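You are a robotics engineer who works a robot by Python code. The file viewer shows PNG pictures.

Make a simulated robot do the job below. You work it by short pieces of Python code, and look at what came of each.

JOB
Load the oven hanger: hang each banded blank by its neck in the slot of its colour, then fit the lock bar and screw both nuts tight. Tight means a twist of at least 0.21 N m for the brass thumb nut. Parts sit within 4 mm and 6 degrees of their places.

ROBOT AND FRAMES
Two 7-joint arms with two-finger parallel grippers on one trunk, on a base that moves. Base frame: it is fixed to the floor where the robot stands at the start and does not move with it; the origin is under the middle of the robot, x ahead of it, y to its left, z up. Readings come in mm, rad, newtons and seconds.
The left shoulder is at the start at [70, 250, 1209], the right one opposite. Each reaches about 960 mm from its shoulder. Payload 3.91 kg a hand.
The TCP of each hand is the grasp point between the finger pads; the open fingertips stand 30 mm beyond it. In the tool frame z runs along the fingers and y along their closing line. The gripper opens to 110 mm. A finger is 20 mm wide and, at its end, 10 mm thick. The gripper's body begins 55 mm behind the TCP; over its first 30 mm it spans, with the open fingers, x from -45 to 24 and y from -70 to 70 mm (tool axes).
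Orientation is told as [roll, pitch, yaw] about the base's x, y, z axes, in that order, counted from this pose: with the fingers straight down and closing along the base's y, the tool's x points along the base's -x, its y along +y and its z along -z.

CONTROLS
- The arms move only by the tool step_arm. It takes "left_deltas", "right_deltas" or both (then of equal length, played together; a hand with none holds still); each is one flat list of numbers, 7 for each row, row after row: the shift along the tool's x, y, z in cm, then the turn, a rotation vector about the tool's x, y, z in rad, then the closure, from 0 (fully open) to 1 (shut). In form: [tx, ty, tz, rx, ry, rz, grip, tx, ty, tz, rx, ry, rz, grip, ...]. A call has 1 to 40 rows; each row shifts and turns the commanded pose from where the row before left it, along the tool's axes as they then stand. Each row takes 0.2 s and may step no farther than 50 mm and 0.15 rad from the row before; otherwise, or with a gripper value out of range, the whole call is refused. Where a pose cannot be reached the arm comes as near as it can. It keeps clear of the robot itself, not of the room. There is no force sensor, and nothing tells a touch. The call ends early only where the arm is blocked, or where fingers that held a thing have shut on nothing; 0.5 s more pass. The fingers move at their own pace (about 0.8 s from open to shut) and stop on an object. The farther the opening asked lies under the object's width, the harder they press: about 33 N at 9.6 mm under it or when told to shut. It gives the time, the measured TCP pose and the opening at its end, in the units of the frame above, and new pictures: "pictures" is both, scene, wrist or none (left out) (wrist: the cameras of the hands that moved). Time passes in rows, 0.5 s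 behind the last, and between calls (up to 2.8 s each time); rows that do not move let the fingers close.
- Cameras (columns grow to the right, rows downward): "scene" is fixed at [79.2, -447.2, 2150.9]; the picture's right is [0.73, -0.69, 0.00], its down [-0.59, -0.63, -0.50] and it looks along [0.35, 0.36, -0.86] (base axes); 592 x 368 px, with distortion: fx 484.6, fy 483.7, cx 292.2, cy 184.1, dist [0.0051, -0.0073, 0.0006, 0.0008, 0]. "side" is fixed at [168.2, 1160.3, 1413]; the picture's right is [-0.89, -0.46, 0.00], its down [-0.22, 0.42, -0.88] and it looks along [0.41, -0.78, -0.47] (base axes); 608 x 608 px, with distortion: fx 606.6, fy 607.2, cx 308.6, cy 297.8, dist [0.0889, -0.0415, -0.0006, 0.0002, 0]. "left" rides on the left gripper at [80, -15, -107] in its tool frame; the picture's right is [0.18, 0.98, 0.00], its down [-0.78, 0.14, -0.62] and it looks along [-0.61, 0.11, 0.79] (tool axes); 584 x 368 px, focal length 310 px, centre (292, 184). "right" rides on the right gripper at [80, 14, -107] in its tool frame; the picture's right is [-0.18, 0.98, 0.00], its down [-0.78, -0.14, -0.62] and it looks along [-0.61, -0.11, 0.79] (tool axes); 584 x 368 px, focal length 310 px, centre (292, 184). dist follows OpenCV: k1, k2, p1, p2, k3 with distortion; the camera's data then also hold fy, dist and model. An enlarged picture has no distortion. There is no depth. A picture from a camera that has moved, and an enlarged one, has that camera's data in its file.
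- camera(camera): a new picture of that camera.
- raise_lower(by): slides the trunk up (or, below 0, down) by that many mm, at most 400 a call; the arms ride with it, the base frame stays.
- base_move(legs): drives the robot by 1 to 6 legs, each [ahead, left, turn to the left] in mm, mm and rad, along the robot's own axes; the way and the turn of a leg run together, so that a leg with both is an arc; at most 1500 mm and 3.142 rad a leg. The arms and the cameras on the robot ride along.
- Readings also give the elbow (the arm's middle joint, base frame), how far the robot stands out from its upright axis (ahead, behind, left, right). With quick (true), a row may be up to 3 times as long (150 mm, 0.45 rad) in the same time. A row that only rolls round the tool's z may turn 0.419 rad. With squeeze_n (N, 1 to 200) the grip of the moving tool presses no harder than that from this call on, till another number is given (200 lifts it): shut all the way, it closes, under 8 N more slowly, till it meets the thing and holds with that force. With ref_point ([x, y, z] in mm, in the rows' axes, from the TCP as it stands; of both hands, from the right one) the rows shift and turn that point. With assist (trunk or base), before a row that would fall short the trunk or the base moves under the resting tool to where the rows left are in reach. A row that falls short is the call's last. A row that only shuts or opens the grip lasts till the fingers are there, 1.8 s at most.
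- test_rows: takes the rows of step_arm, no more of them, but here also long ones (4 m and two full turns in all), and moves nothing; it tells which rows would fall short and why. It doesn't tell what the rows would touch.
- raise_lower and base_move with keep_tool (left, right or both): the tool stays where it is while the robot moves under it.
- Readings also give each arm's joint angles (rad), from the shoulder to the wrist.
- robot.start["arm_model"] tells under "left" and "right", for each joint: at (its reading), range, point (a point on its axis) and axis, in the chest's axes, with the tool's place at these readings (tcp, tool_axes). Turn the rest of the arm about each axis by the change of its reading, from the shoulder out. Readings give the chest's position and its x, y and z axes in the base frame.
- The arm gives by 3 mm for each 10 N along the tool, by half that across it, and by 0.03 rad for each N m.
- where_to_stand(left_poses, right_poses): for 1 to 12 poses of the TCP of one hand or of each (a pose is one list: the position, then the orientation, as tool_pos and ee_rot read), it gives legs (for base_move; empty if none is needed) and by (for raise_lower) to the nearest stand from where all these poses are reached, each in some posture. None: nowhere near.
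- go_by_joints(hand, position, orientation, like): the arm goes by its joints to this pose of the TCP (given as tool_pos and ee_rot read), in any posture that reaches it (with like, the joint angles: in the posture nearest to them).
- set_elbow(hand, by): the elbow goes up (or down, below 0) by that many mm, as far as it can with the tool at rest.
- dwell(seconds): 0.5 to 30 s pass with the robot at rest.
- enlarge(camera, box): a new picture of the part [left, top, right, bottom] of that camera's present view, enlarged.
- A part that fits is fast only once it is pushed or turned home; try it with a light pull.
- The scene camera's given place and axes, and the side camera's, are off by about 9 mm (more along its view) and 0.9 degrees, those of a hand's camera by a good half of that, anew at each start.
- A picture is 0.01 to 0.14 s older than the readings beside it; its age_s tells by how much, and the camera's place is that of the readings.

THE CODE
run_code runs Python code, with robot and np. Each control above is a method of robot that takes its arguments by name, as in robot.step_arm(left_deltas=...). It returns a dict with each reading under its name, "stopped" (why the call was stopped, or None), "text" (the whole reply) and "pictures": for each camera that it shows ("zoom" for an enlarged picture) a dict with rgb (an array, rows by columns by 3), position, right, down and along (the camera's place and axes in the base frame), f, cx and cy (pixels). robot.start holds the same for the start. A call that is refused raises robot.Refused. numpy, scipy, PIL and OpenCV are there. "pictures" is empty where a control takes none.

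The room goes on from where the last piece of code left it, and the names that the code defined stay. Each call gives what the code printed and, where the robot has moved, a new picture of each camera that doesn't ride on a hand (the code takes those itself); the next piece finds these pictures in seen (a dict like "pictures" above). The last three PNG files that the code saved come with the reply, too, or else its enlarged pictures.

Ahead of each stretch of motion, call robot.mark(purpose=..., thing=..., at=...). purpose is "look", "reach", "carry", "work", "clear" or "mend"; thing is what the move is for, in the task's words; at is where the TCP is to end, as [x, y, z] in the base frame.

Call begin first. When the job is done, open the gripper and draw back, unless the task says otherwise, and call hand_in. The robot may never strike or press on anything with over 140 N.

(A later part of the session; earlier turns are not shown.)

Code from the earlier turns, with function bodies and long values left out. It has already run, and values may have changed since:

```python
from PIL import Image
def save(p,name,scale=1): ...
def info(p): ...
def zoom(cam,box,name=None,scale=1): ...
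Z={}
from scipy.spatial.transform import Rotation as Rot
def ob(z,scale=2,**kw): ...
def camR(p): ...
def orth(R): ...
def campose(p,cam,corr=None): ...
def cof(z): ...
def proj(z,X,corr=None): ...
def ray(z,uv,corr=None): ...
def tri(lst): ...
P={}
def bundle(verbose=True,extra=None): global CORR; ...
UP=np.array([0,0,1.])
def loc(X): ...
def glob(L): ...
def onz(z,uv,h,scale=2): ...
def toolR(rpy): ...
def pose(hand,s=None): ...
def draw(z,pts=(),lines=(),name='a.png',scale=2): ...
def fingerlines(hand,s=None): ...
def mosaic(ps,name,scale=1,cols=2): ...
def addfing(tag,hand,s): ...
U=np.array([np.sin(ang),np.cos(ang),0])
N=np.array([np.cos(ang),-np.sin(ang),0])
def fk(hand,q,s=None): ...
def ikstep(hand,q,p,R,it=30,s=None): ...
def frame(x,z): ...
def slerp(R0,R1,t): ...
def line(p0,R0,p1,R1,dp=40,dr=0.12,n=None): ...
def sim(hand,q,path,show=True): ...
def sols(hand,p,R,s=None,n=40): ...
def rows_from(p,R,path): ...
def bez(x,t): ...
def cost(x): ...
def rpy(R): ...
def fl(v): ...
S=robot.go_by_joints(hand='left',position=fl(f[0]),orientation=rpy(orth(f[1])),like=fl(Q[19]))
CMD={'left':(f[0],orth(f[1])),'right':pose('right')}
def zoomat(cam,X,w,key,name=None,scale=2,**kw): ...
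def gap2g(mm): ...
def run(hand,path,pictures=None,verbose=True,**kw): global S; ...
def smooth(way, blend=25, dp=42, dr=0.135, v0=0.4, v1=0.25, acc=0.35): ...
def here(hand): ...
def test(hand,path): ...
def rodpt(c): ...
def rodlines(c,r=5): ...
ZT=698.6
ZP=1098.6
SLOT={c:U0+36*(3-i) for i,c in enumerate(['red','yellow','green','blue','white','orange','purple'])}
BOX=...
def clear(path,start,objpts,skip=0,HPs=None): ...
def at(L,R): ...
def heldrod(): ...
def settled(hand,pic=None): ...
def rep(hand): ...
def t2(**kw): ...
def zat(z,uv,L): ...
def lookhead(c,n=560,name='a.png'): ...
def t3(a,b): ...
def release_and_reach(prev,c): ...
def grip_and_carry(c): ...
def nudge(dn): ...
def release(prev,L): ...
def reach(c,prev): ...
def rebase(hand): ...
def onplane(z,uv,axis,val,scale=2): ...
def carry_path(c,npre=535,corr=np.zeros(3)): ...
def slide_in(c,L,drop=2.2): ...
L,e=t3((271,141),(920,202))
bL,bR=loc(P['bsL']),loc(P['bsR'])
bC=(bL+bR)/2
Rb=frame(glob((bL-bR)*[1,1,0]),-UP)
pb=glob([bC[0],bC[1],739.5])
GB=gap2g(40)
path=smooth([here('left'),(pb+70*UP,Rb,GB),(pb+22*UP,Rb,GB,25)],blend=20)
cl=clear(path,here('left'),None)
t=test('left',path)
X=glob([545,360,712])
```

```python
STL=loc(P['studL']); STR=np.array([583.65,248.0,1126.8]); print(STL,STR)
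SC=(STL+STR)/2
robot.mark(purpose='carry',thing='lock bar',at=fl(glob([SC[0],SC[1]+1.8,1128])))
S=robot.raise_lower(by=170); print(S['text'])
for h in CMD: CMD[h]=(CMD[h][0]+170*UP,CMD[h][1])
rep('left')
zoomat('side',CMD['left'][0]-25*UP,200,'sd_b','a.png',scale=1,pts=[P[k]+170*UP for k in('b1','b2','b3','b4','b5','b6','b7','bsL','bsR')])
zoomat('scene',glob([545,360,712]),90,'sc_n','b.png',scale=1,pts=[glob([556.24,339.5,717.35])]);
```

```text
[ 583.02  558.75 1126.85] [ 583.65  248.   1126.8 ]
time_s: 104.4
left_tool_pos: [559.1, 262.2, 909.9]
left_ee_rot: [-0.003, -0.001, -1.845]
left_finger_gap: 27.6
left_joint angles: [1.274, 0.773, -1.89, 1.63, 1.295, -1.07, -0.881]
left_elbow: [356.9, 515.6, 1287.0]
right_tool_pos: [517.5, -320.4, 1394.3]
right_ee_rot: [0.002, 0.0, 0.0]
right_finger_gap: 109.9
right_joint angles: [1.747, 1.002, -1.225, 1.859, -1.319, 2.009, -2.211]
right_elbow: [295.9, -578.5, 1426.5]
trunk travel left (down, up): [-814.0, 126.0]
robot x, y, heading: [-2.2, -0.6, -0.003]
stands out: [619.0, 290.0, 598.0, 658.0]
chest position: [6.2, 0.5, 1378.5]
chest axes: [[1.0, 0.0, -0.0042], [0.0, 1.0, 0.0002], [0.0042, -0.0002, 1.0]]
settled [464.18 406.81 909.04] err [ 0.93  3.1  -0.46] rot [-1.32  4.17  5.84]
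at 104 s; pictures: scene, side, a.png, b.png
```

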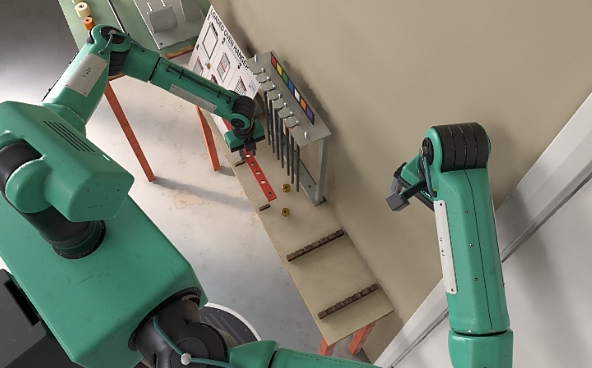

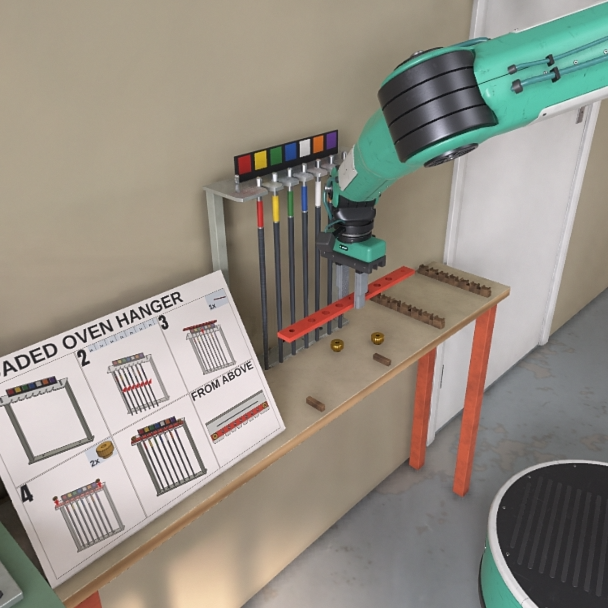

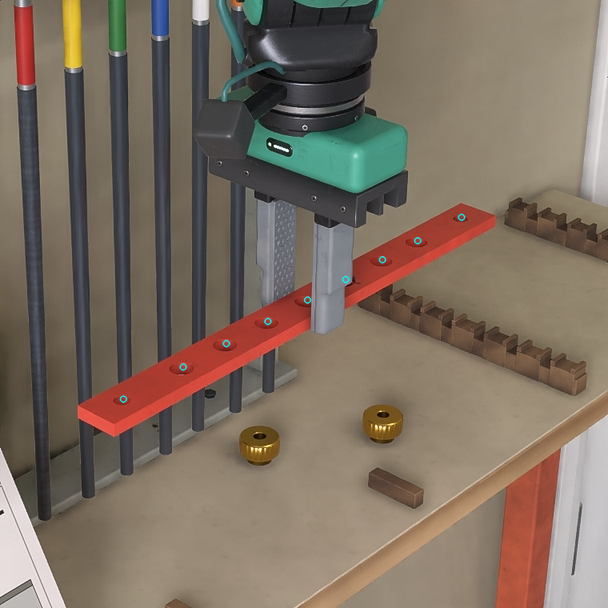

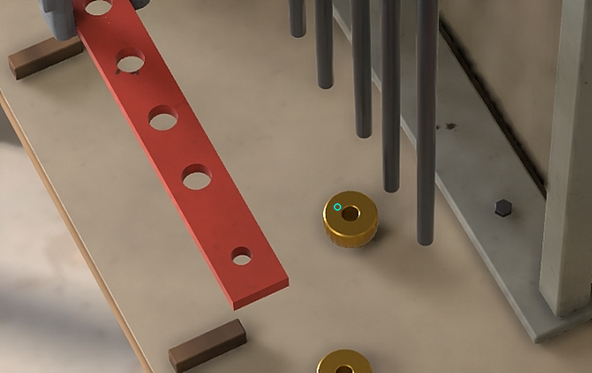

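```python
Rs_=frame(glob((STL-STR)*[1,1,0]),-UP)
BOX['studL']=([579,554,ZP],[588,563,1127]); BOX['studR']=([579,244,ZP],[588,252,1127]); del BOX['bar']
BARP=np.array([[x,y,z] for x in np.linspace(-177,173,71) for y in(-14,0,14) for z in(21.5,29.3)])
ph=glob([SC[0],SC[1]+1.5,1163])
path=smooth([here('left'),(glob([490,405,1130]),Rs_,1),(glob([535,405,1190]),Rs_,1),(ph+22*UP,Rs_,1,25),(ph,Rs_,1,12)],blend=18)
path=[(p,R,1.0) for p,R,g in path]
cl=clear(path,here('left'),BARP); print(len(path),cl); t=test('left',path); print(t); assert t.startswith('every')
run('left',path); rep('left')
def lookbar(z,name='a.png'):
    ims=[]
    for nm,st in(('L',STL),('R',STR)):
        X=glob([st[0],st[1],z])
        for cam,w,k in(('side',100,'sd_'+nm),('scene',90,'sc_'+nm)):
            zoomat(cam,X,w,k); uv=proj(k,X); x0,y0=int(uv[0])-100,int(uv[1])-60; q=dict(Z[k])
            q['rgb']=np.array(Image.fromarray(q['rgb']).crop((x0,y0,x0+200,y0+150)).resize((600,450),Image.LANCZOS)); q['f']*=3; q['cx']=(q['cx']-x0)*3; q['cy']=(q['cy']-y0)*3; Z[k+'3']=q; ims.append(q)
            print(k,proj(k+'3',X)+[600*(cam=='scene'),450*(nm=='R')])
    mosaic(ims,name)
def t4(nm,a,b):
    o=np.array([0,450*(nm=='R')]); X,e=tri([('sd_'+nm+'3',np.array(a)-o),('sc_'+nm+'3',np.array(b)-o-[600,0])]); return loc(X),np.array(e)
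lookbar(1141.5)
```

```text
13 {('obj', 'plate'): (35.1, 12), ('obj', 'postR'): (42.7, 12), ('obj', 'postL'): (43.1, 12), ('obj', 'board'): (18.4, 10), ('obj', 'sheet'): (11.8, 2), ('obj', 'hung'): (35.1, 12), ('obj', 'studL'): (6.7, 12), ('obj', 'studR'): (6.7, 12), ('hand', 'wall'): (22.6, 10), ('hand', 'plate'): (13.5, 4), ('hand', 'board'): (10.6, 10), ('hand', 'hung'): (38.1, 12)}
every row is in reach
t 107.4 rows 13 tcp [ 584.    407.63 1161.5 ] err [ 0.67  2.76 -1.5 ] rot mrad [-1.01  3.    3.72] gap 27.6 q [ 1.62  0.67 -1.7   1.47  1.62 -1.47 -1.04] elb [ 249.  570. 1391.]
settled [ 583.58  407.99 1162.69] err [ 0.25  3.12 -0.31] rot [-1.94  4.19  4.94]
sd_L [302.82 181.21]
sc_L [900.97 180.07]
sd_R [302.71 630.22]
sc_R [900.64 631.24]
at 107 s; pictures: scene, side, a.png
```

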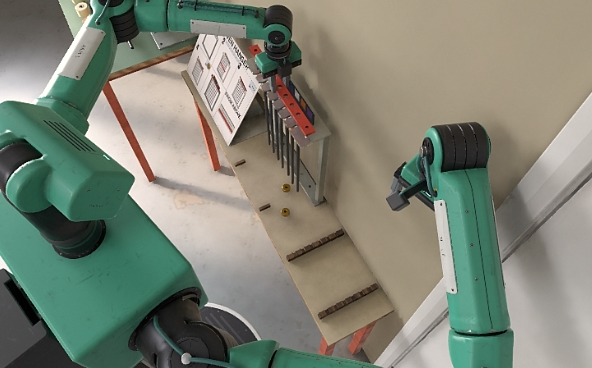

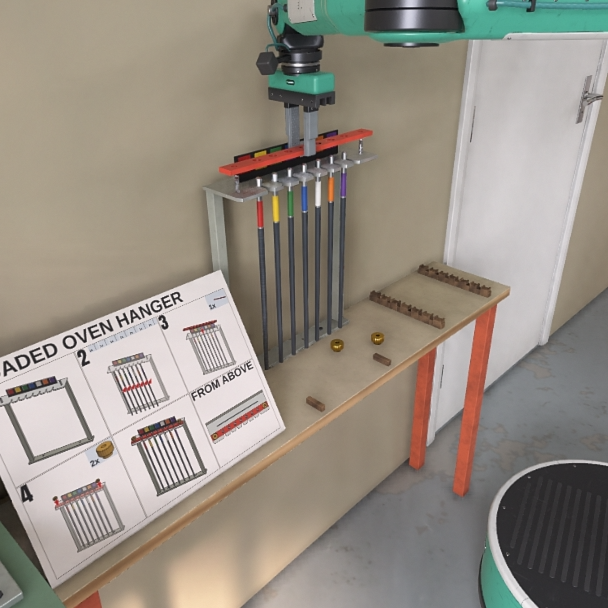

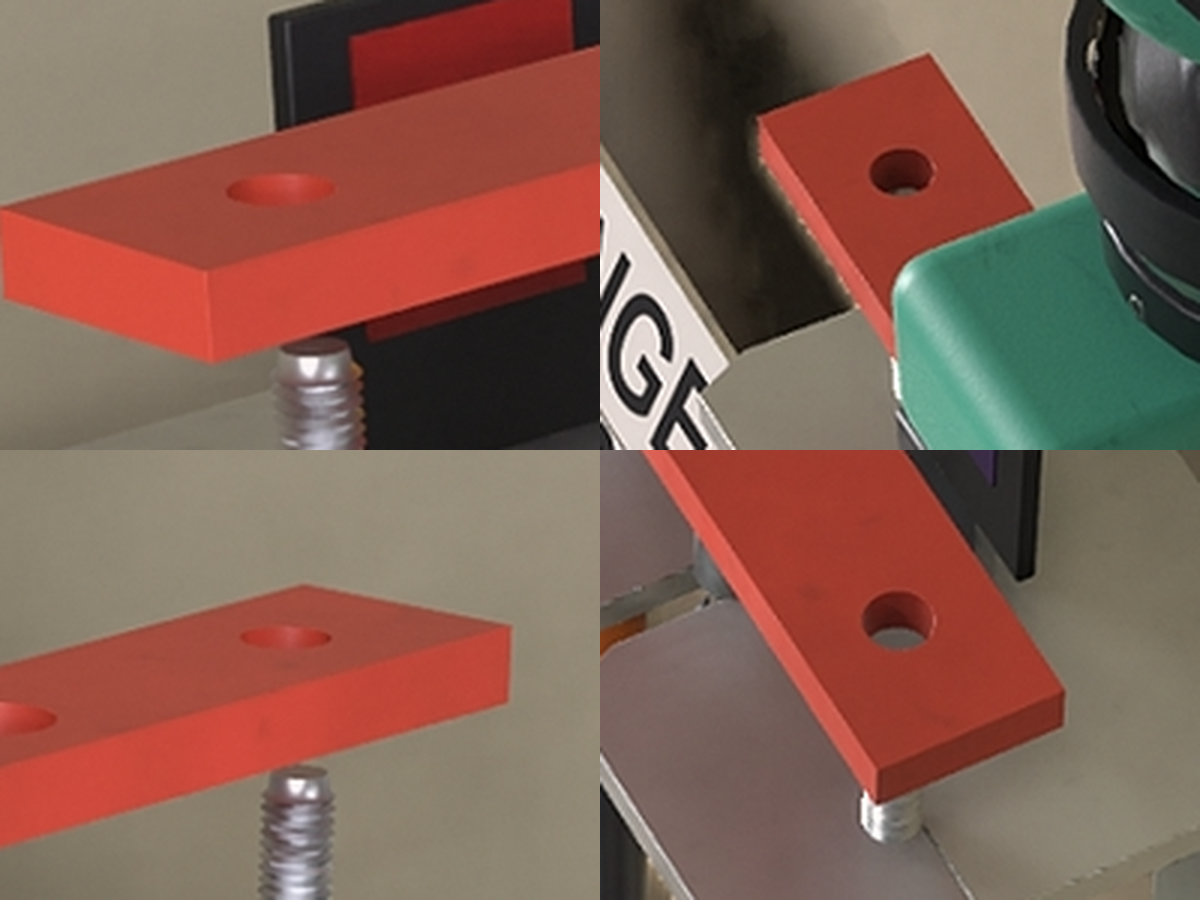

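```python
hL,e1=t4('L',(280.5,189),(902,172)); hR,e2=t4('R',(286,637),(899,620)); print(hL,e1,hL-STL); print(hR,e2,hR-STR)
print(zat('sd_L3',(314,345),STL),proj('sd_L3',glob(STL)),proj('sd_R3',glob(STR))+[0,450])
def barfix(hL,hR,ztop,gain=1.0):
    p,R,g=here('left'); c=(hL+hR)/2; d=(SC-c)*gain; d[2]=ztop-c[2]
    yaw=((hL-STL)[0]-(hR-STR)[0])/310.7; roll=-(hL[2]-hR[2])/310.7
    print('shift',d,'yaw',yaw,'roll',roll)
    return p+glob(d),Rot.from_rotvec(gain*(yaw*UP+roll*N)).as_matrix()@R
p1,R1=barfix(hL,hR,1126.8+2+8)
run('left',[(p1+2*UP,R1,1),(p1,R1,1)]); rep('left'); lookbar(1136.8)
```

```text
[ 583.98  560.53 1141.04] [0.04 0.04] [ 0.96  1.79 14.18]
[ 584.4   249.91 1141.07] [0.09 0.09] [ 0.75  1.91 14.27]
1142.8495114205516 [313.68 346.46] [298.1  772.01]
shift [-0.85 -1.85 -4.25] yaw 0.0006753944648122382 roll 0.00010106512903853727
t 108.0 rows 2 tcp [ 582.55  406.18 1159.2 ] err [0.07 3.15 0.45] rot mrad [-1.11  3.    3.05] gap 27.6 q [ 1.61  0.67 -1.7   1.48  1.61 -1.47 -1.04] elb [ 248.  574. 1391.]
settled [ 583.63  406.02 1159.15] err [1.15 3.   0.4 ] rot [1.11 3.5  5.98]
sd_L [300.62 180.8 ]
sc_L [900.17 181.36]
sd_R [301.23 631.04]
sc_R [901.3  630.53]
at 108 s; pictures: scene, side, a.png
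```

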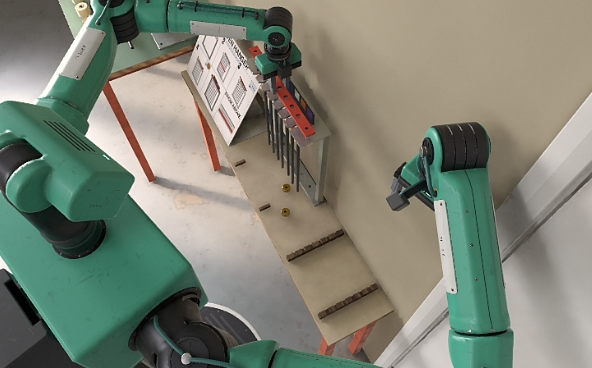

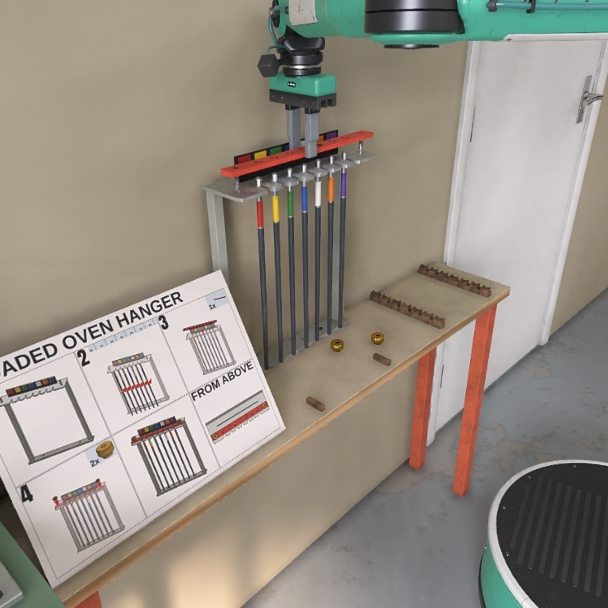

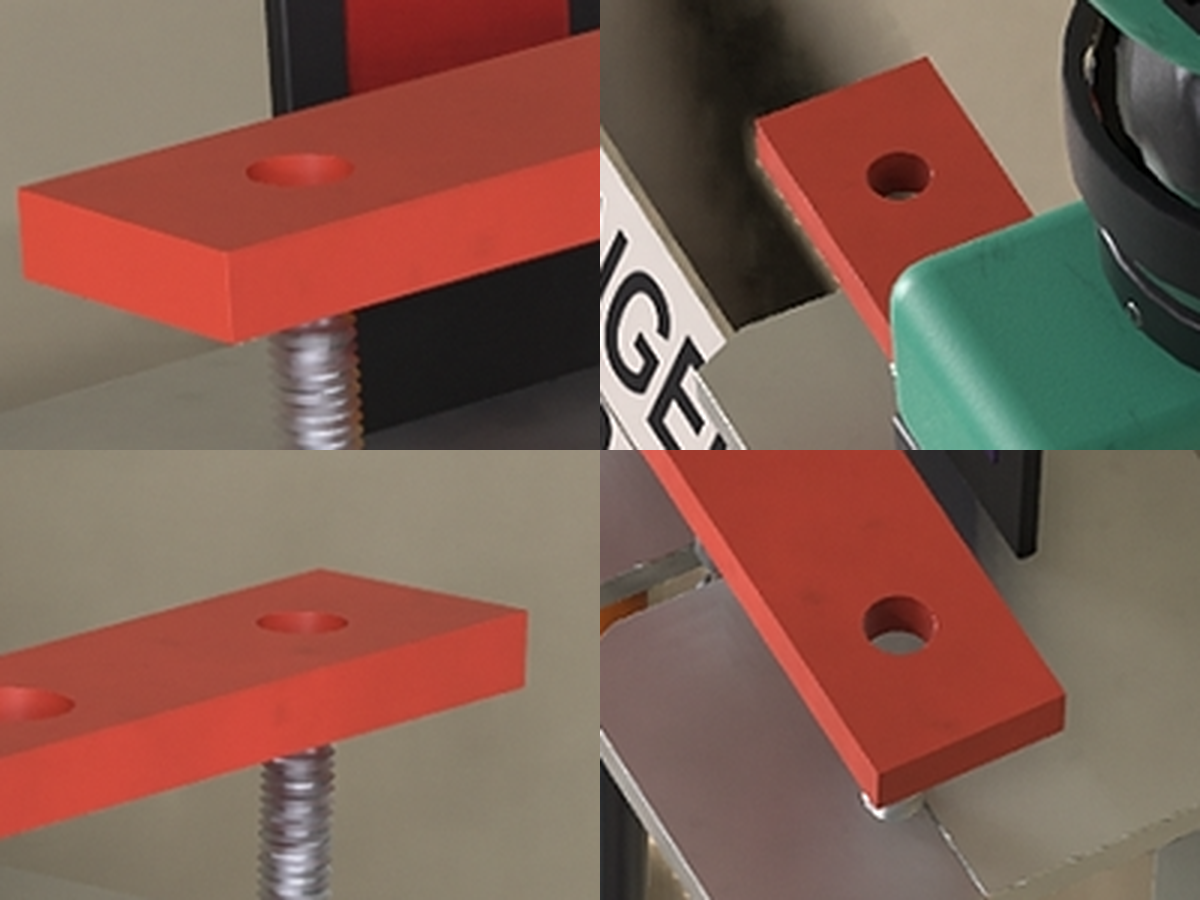

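```python
hL,e1=t4('L',(300,170),(900,176)); hR,e2=t4('R',(302,622),(900,625)); print(hL-STL,hR-STR)
p,R,g=here('left'); run('left',[(p-a*UP,R,1) for a in(3,6,9,13)]); rep('left'); lookbar(1124.7)
```

```text
[ 0.03  0.01 10.93] [-0.15  0.18 11.02]
t 109.1 rows 4 tcp [ 582.17  405.34 1147.  ] err [-0.31  2.31  1.25] rot mrad [-1.11  3.    3.05] gap 27.6 q [ 1.59  0.66 -1.71  1.47  1.6  -1.45 -1.04] elb [ 249.  572. 1382.]
settled [ 582.7   406.38 1147.34] err [0.22 3.36 1.59] rot [-0.24  4.94  5.94]
sd_L [300.57 181.58]
sc_L [902.78 182.29]
sd_R [300.44 630.43]
sc_R [902.15 631.23]
at 109 s; pictures: scene, side, a.png
```

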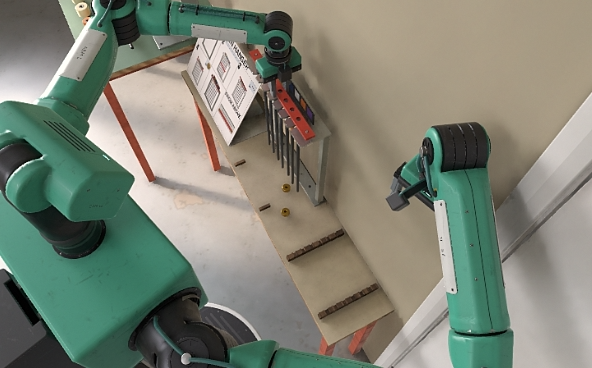

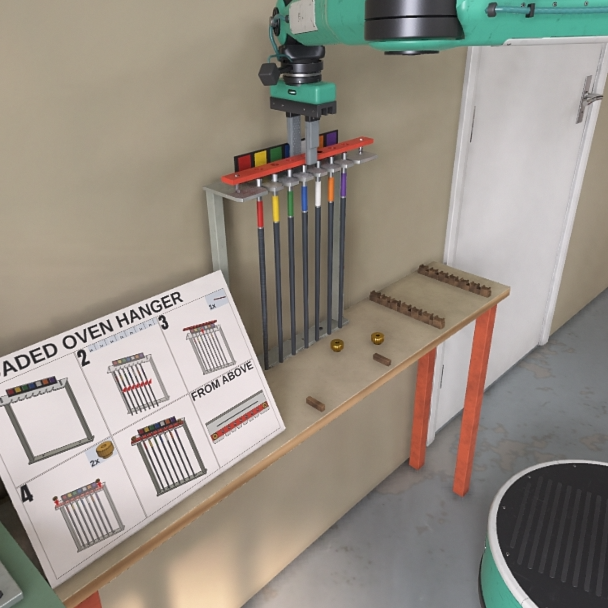

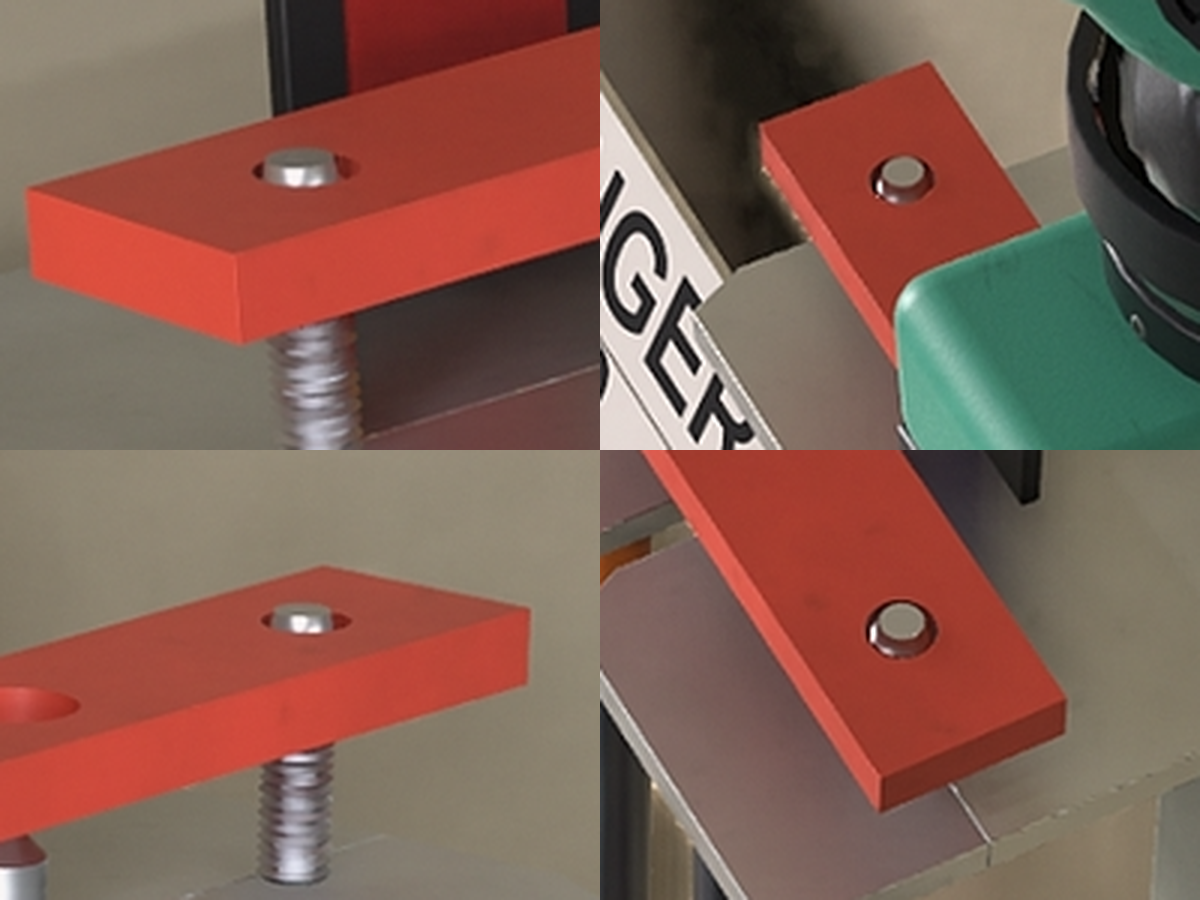

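```python
p,R,g=here('left'); run('left',[(p-a*UP+glob([0.3,0.3,0]),R,1) for a in(4,8,12,16,19)]); rep('left'); lookbar(1106.5)
Z['l_b']=robot.camera(camera='left')['pictures']['left']; save(Z['l_b'],'b.png',2)
```

```text
t 110.5 rows 5 tcp [ 582.24  405.46 1131.4 ] err [-0.55  2.14  4.65] rot mrad [-0.09 -2.    3.05] gap 27.6 q [ 1.57  0.66 -1.72  1.46  1.59 -1.42 -1.04] elb [ 251.  572. 1379.]
settled [ 582.41  405.94 1129.87] err [-0.37  2.62  3.12] rot [1.4  0.9  5.13]
sd_L [302.13 181.35]
sc_L [900.57 181.8 ]
sd_R [300.05 632.43]
sc_R [901.99 632.33]
at 111 s; pictures: scene, side, a.png, b.png
```

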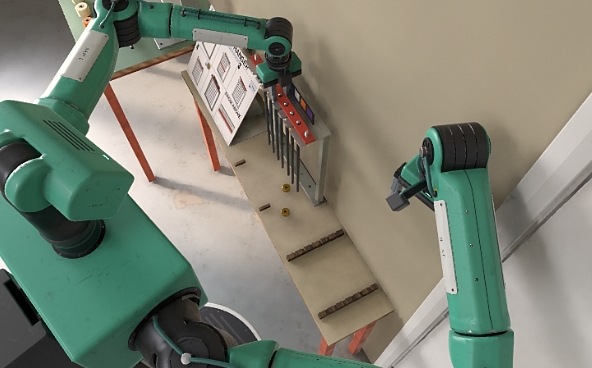

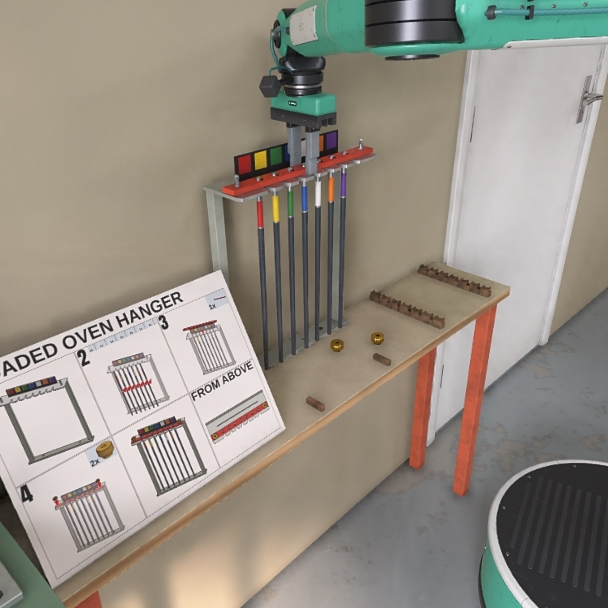

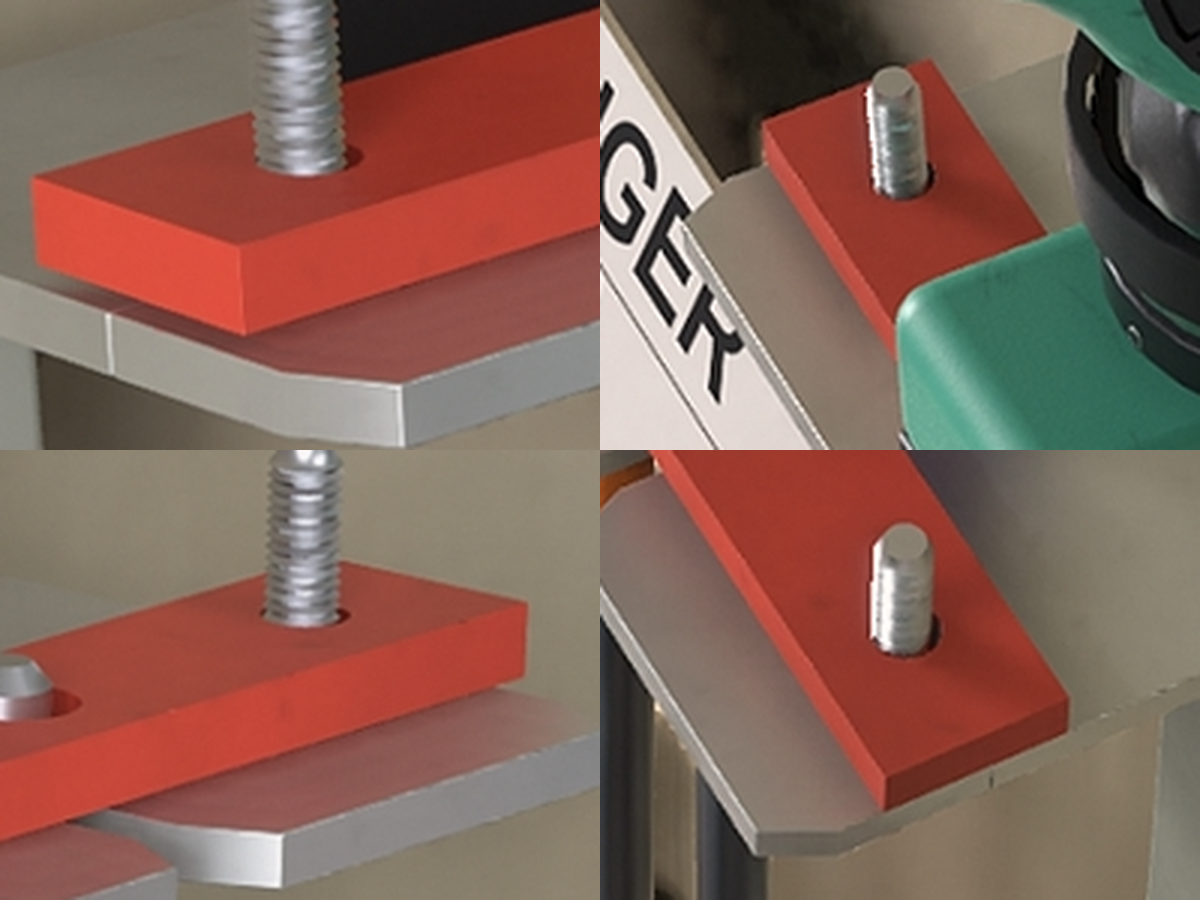

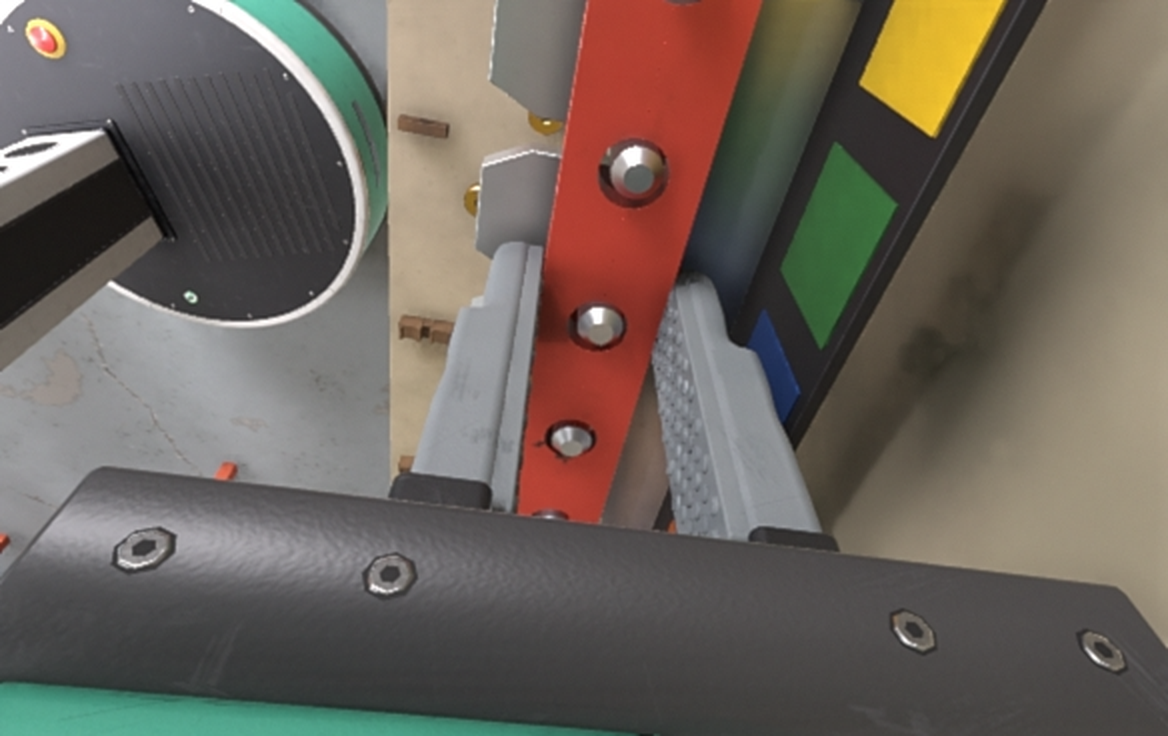

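```python
f=fk('left',S['left_joint angles']); p,R=settled('left'); wc=p-190*R[:,2]; ax=f[3][5]; print(loc(wc),loc(f[2][5]),loc(ax))
if ax@N<0: ax=-ax
def circ(c,a,r):
    b=np.cross(a,[0.3,0.2,0.9]);b/=np.linalg.norm(b);d=np.cross(a,b); return [c+r*(b*np.cos(t)+d*np.sin(t)) for t in np.linspace(0,6.284,40)]
pts=[wc+ax*k for k in(-50,0,40,50,60,70)]; cc=p+R@np.array([88.5,-16,-118])
zoomat('scene',wc-40*UP,110,'sc_w','a.png',pts=pts+[cc],lines=[circ(wc+ax*45,ax,40),circ(p-118*R[:,2],UP,112)])
zoomat('side',wc-40*UP,130,'sd_w','b.png',pts=pts+[cc],lines=[circ(wc+ax*45,ax,40),circ(p-118*R[:,2],UP,112)],scale=2)
zoomat('side',glob([540,295,710]),100,'sd_n');zoomat('scene',glob([540,295,710]),90,'sc_n'); mosaic([Z['sd_n'],Z['sc_n']],'c.png')
```

```text
[ 582.58  405.66 1319.87] [ 578.77  404.48 1322.34] [-0.5  -0.86 -0.  ]
at 111 s; pictures: a.png, b.png, c.png
```

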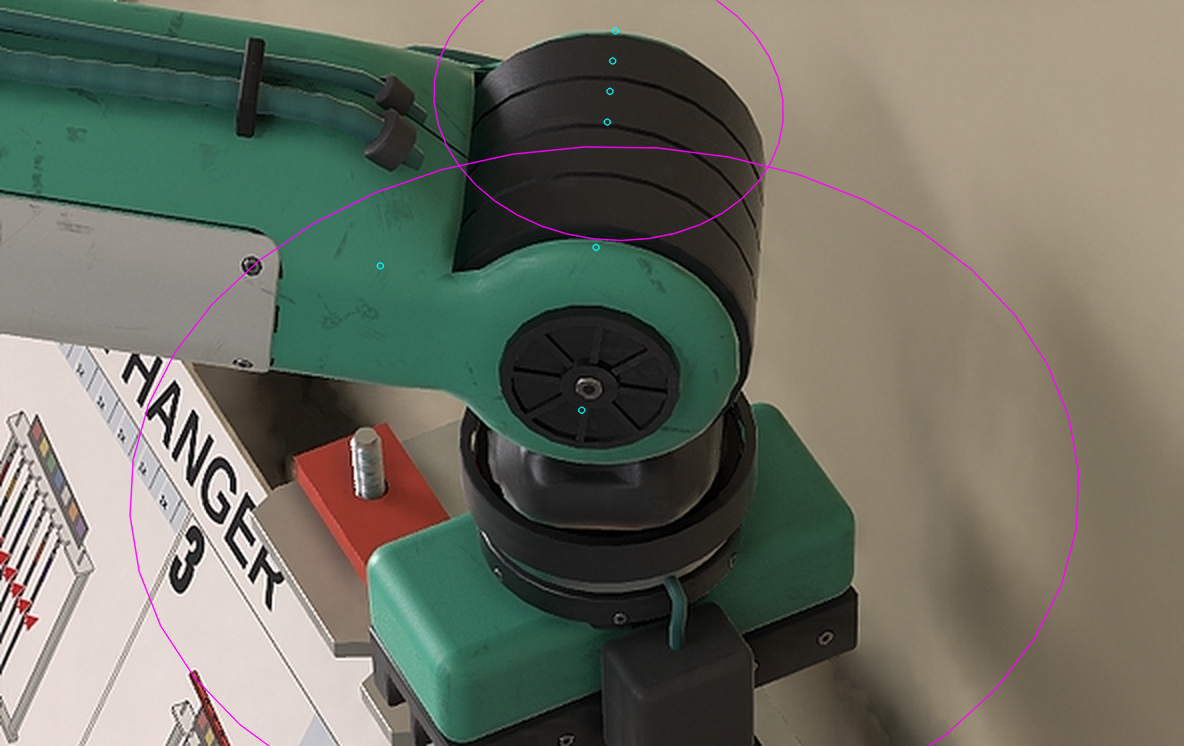

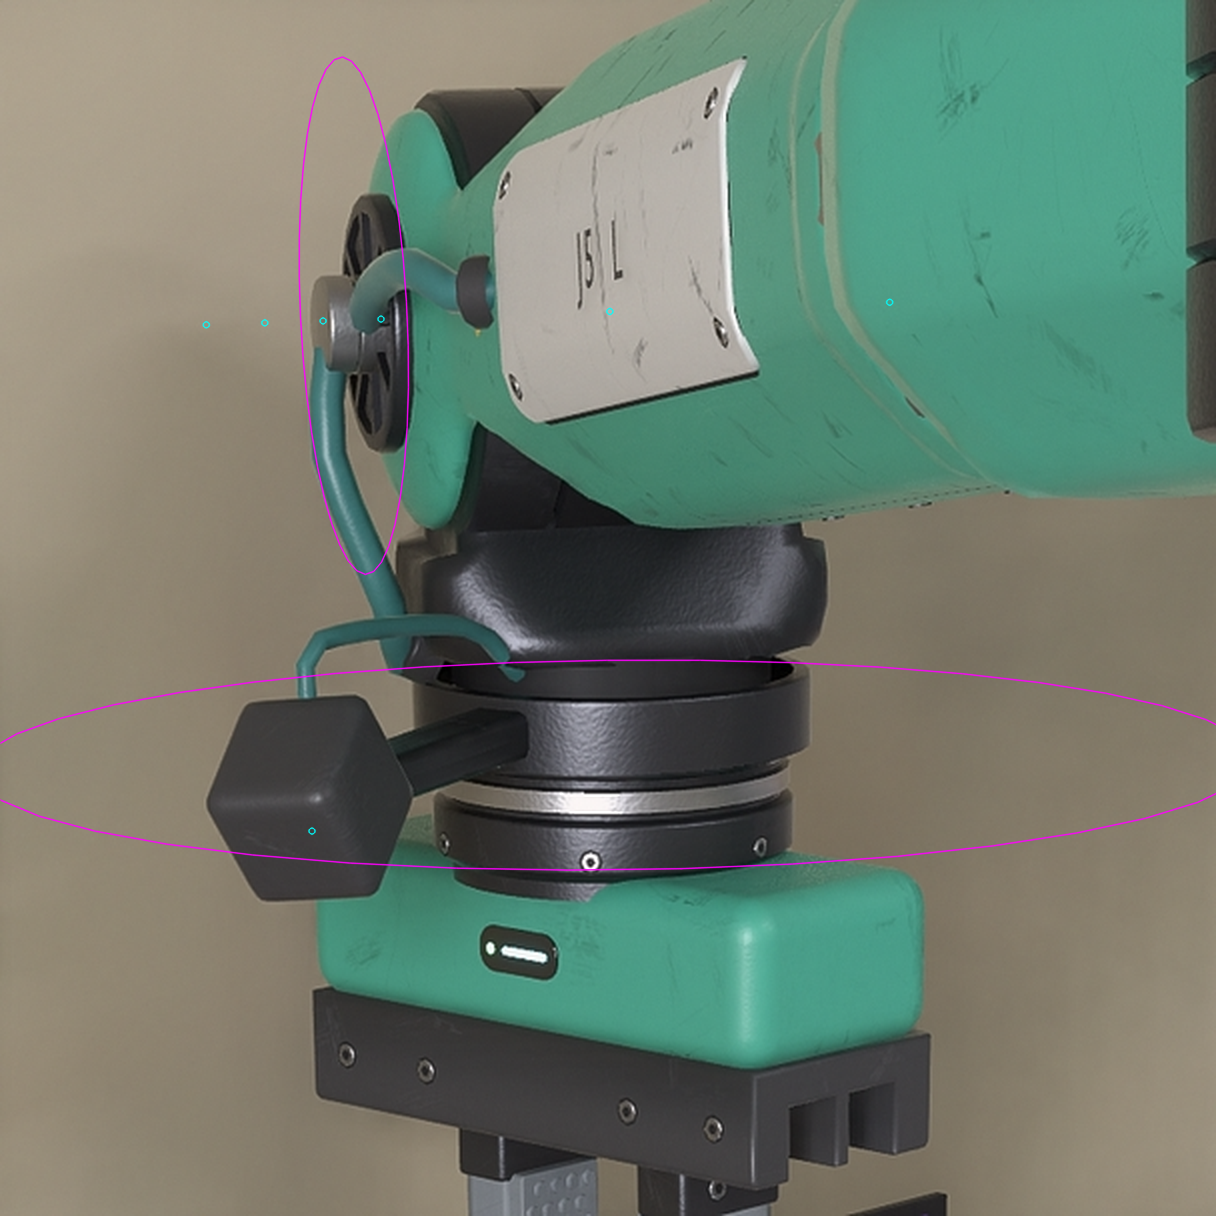

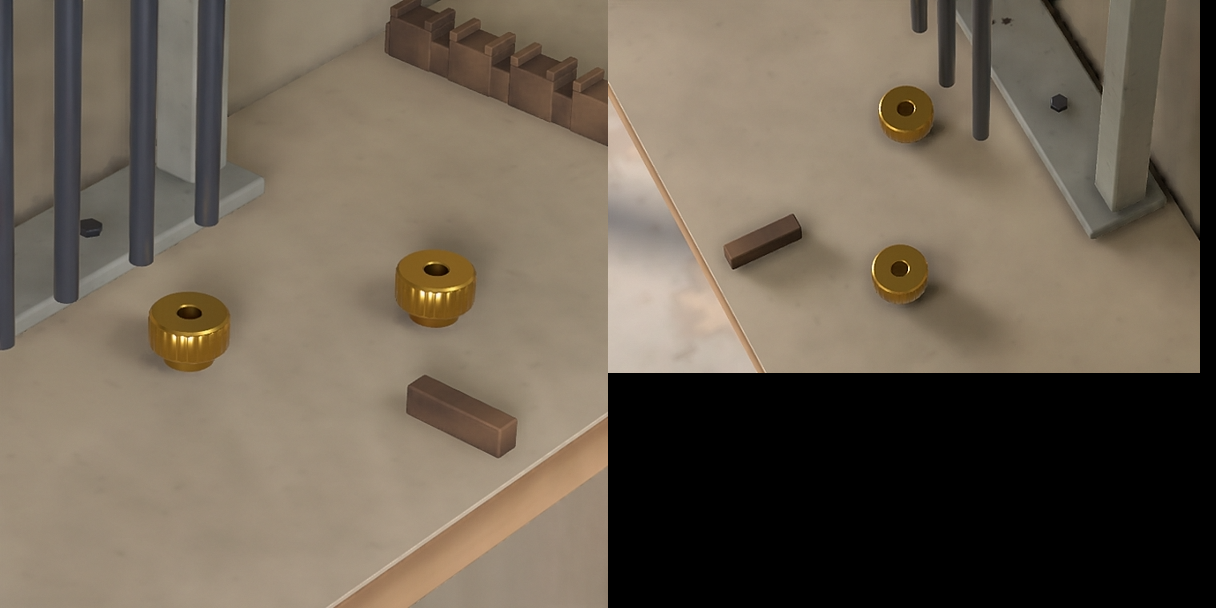

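```python
nA,e1=t2(sd_n=(872,539),sc_n=((900-608)*2,536)); nB,e2=t2(sd_n=(378,624),sc_n=((906-608)*2,217)); print(nA,e1,nB,e2)
HP=np.array([[x,y,z] for x in(-24,24) for y in np.linspace(-55,55,9) for z in(-55,-80,-100)]+[[-47,y,z] for y in(-16,16) for z in(-65,-100)]+[[x,y,z] for x in(-10,10) for y in(-32,-15,15,32) for z in(30,10,-20,-50)]+[[110,y,-122] for y in(-3,-33)]+[[90,y,-100] for y in(-3,-30)]+[[51*np.cos(a),51*np.sin(a),z] for a in np.arange(0,6.28,.3) for z in(-150,-190,-225)])
BOX['nutB']=([nB[0]-14,nB[1]-14,ZT],[nB[0]+14,nB[1]+14,717.5]); BOX['bar']=([569,228,ZP],[598,579,1113]); BOX['rack']=([440,-112,ZT],[650,112,726])
def Raz(az,tilt=0):
    a=np.radians(az); x=np.cos(a)*N+np.sin(a)*U; t=np.radians(tilt)
    return frame(x*np.cos(t)-UP*np.sin(t),-UP*np.cos(t)-x*np.sin(t))
p,R,g=here('left'); G33=gap2g(33); GN=gap2g(40)
pn=glob([nA[0],nA[1]-2.0,734.5])
up=[(p+2.5*UP,R,G33),(p+3*UP,R,G33),(p+12*UP,R,G33),(p+30*UP,R,G33)]
path=smooth([up[-1],(glob([560,395,1178]),Raz(95),G33),(glob([475,350,1165]),Raz(120),GN),(glob([478,270,900]),Raz(170),GN),(pn+70*UP,Raz(180),GN),(pn+24*UP,Raz(180),GN,25)],blend=20)
cl=clear(path,up[-1],None); print(len(path),cl); t=test('left',up+path); print(t)
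```

```text
[515.69 251.72 717.31] [0.03 0.03] [560.76 332.85 717.32] [0.31 0.31]
17 {('hand', 'table'): (29.9, 16), ('hand', 'wall'): (31.7, 0), ('hand', 'plate'): (10.8, 12), ('hand', 'board'): (5.0, 0), ('hand', 'nutA'): (11.0, 16), ('hand', 'nutB'): (44.1, 16), ('hand', 'hung'): (24.6, 16), ('hand', 'studR'): (38.8, 12), ('hand', 'bar'): (17.4, 0)}
every row is in reach
at 111 s; pictures: scene, side
```

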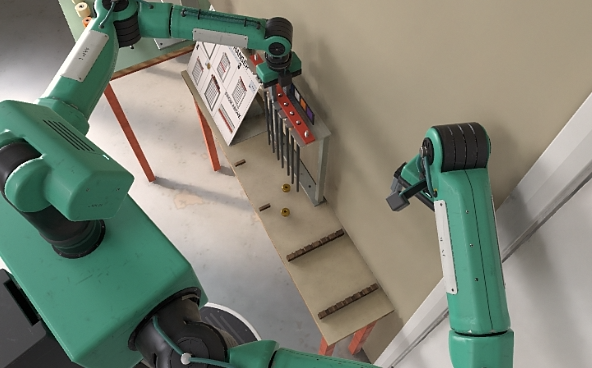

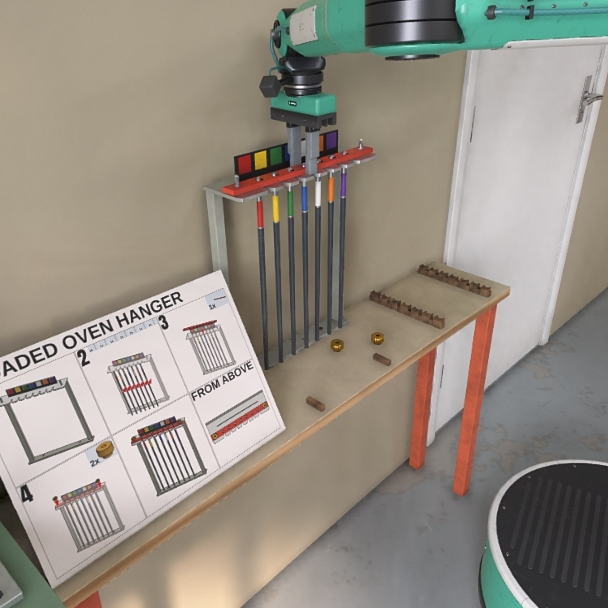

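```python
up=[(p,R,G33),(p+4*UP,R,G33),(p+14*UP,R,G33),(p+32*UP,R,G33)]
path=smooth([up[-1],(glob([560,395,1178]),Raz(95),G33),(glob([468,350,1165]),Raz(120),GN),(glob([470,265,860]),Raz(172),GN),(pn+60*UP,Raz(180),GN,30),(pn+24*UP,Raz(180),GN,20)],blend=20)
cl=clear(path,up[-1],None); print(len(path),cl)
robot.mark(purpose='clear',thing='lock bar',at=fl(up[-1][0])); run('left',up)
robot.mark(purpose='reach',thing='first brass thumb nut',at=fl(pn)); run('left',path); rep('left')
lookbar(1106.5)
def toolpt(z,uv,hand,h,scale=1):
    p,R=settled(hand,Z[z]); X=onz(z,uv,h,scale); return loc(X),R.T@(X-p)
Z['l_b']=robot.camera(camera='left')['pictures']['left']; p,R=settled('left',Z['l_b']); draw('l_b',pts=[p+R[:,2]*(p[2]-717.3)],name='b.png')
```

```text
18 {('hand', 'table'): (29.9, 17), ('hand', 'wall'): (31.9, 0), ('hand', 'plate'): (28.0, 12), ('hand', 'board'): (5.1, 0), ('hand', 'nutA'): (11.0, 17), ('hand', 'nutB'): (44.1, 17), ('hand', 'hung'): (24.6, 17), ('hand', 'bar'): (19.2, 0)}
t 112.0 rows 4 tcp [ 583.88  404.79 1160.5 ] err [1.1  1.47 1.75] rot mrad [-0.09 -2.    3.05] gap 33.2 q [ 1.61  0.66 -1.7   1.47  1.61 -1.47 -1.04] elb [ 251.  572. 1390.]
t 116.1 rows 18 tcp [516.19 249.75 758.2 ] err [ 0.5   0.03 -0.3 ] rot mrad [-2.01  2.99  5.95] gap 39.0 q [ 0.99  0.3  -1.84  1.14  1.19 -0.97  0.76] elb [ 281.  443. 1166.]
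settled [515.96 251.5  756.78] err [ 0.27  1.79 -1.72] rot [0.67 4.1  7.93]
sd_L [302.13 181.35]
sc_L [900.57 181.8 ]
sd_R [300.05 632.43]
sc_R [901.99 632.33]
at 116 s; pictures: scene, side, a.png, b.png
```

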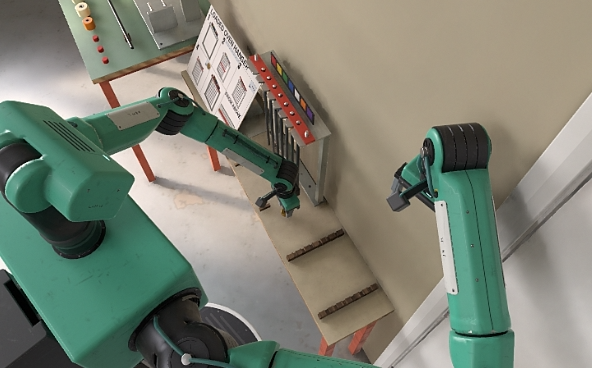

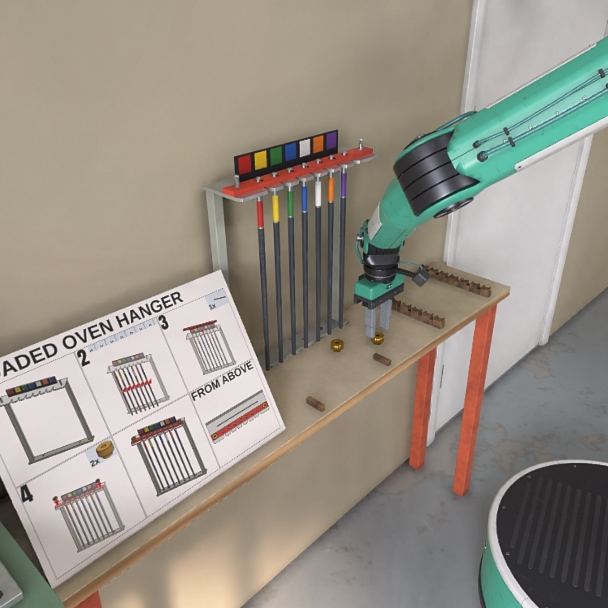

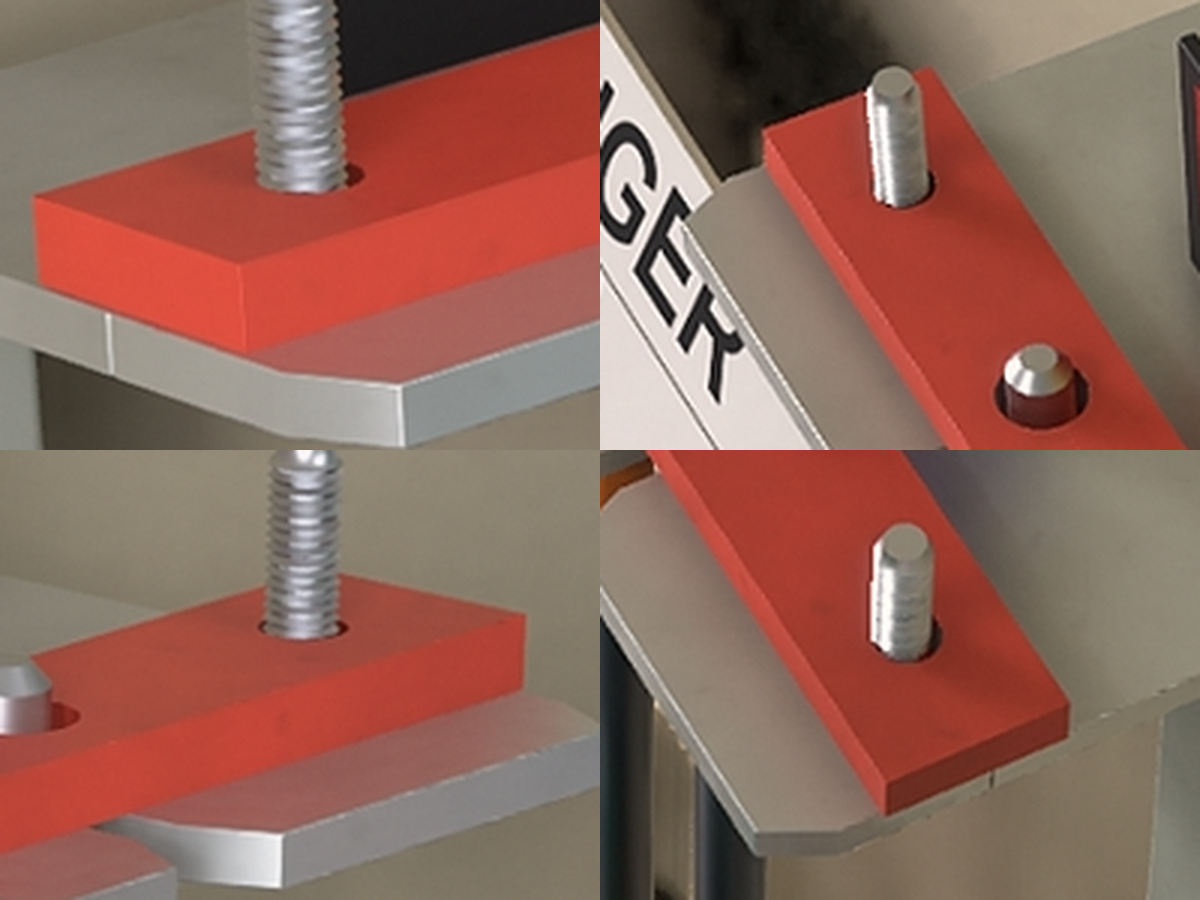

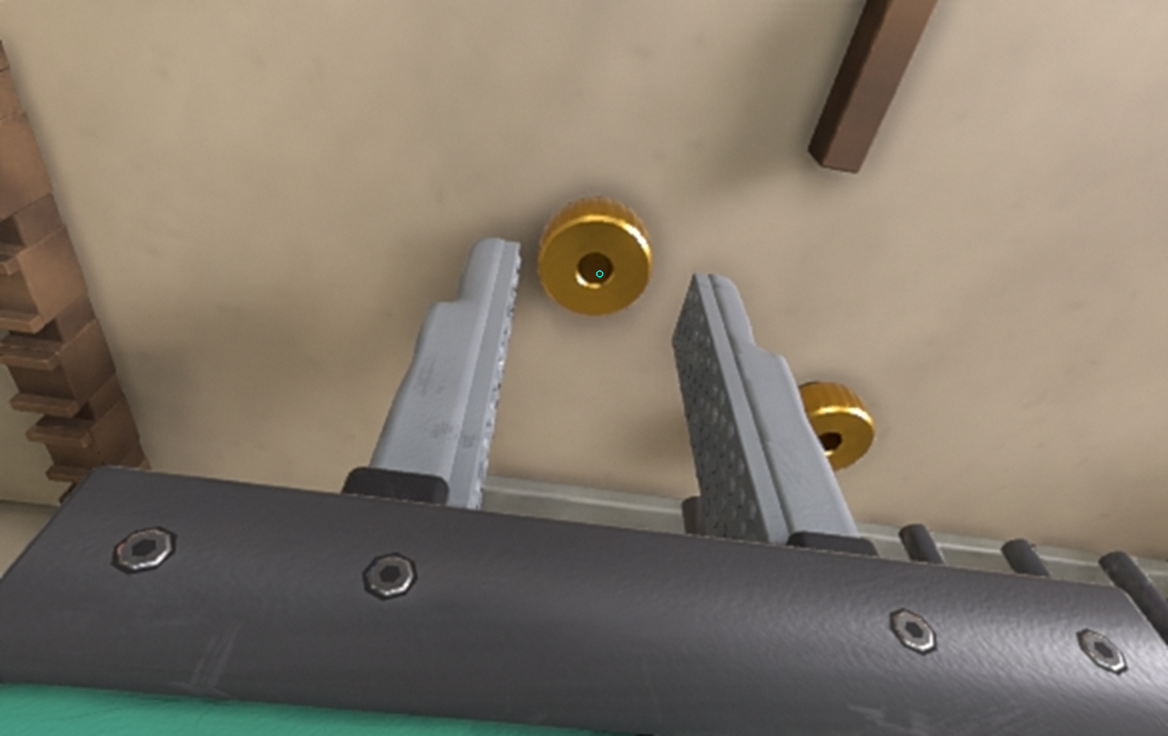

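```python
p,R=CMD['left']; CMD['left']=(p+glob([0.2,1.6,-0.4]),Rot.from_rotvec(glob([-0.0005,0.0033,0.005])).as_matrix()@R)
pn=glob([nA[0]-0.3,nA[1],735.5])
run('left',smooth([here('left'),(pn,Raz(180),GN,14)])+[(pn,Raz(180),GN),(pn,Raz(180),1.0)]); rep('left')
def handnut(name='b.png',scale=2):
    Z['l_nut']=zoom('left',[235,105,365,187]); 
    if name: save(Z['l_nut'],name,scale)
handnut()
zoomat('side',glob([nA[0],nA[1],720]),100,'sd_n','a.png',scale=1);
```

```text
t 117.7 rows 6 tcp [515.59 251.45 736.2 ] err [ 0.2  -0.27  0.7 ] rot mrad [ 1.99 -3.01 -5.05] gap 27.0 q [ 0.96  0.27 -1.84  1.06  1.18 -0.94  0.72] elb [ 279.  431. 1150.]
settled [516.   252.1  735.49] err [ 0.61  0.38 -0.01] rot [ 0.58 -3.51 -2.01]
at 118 s; pictures: scene, side, b.png, a.png
```

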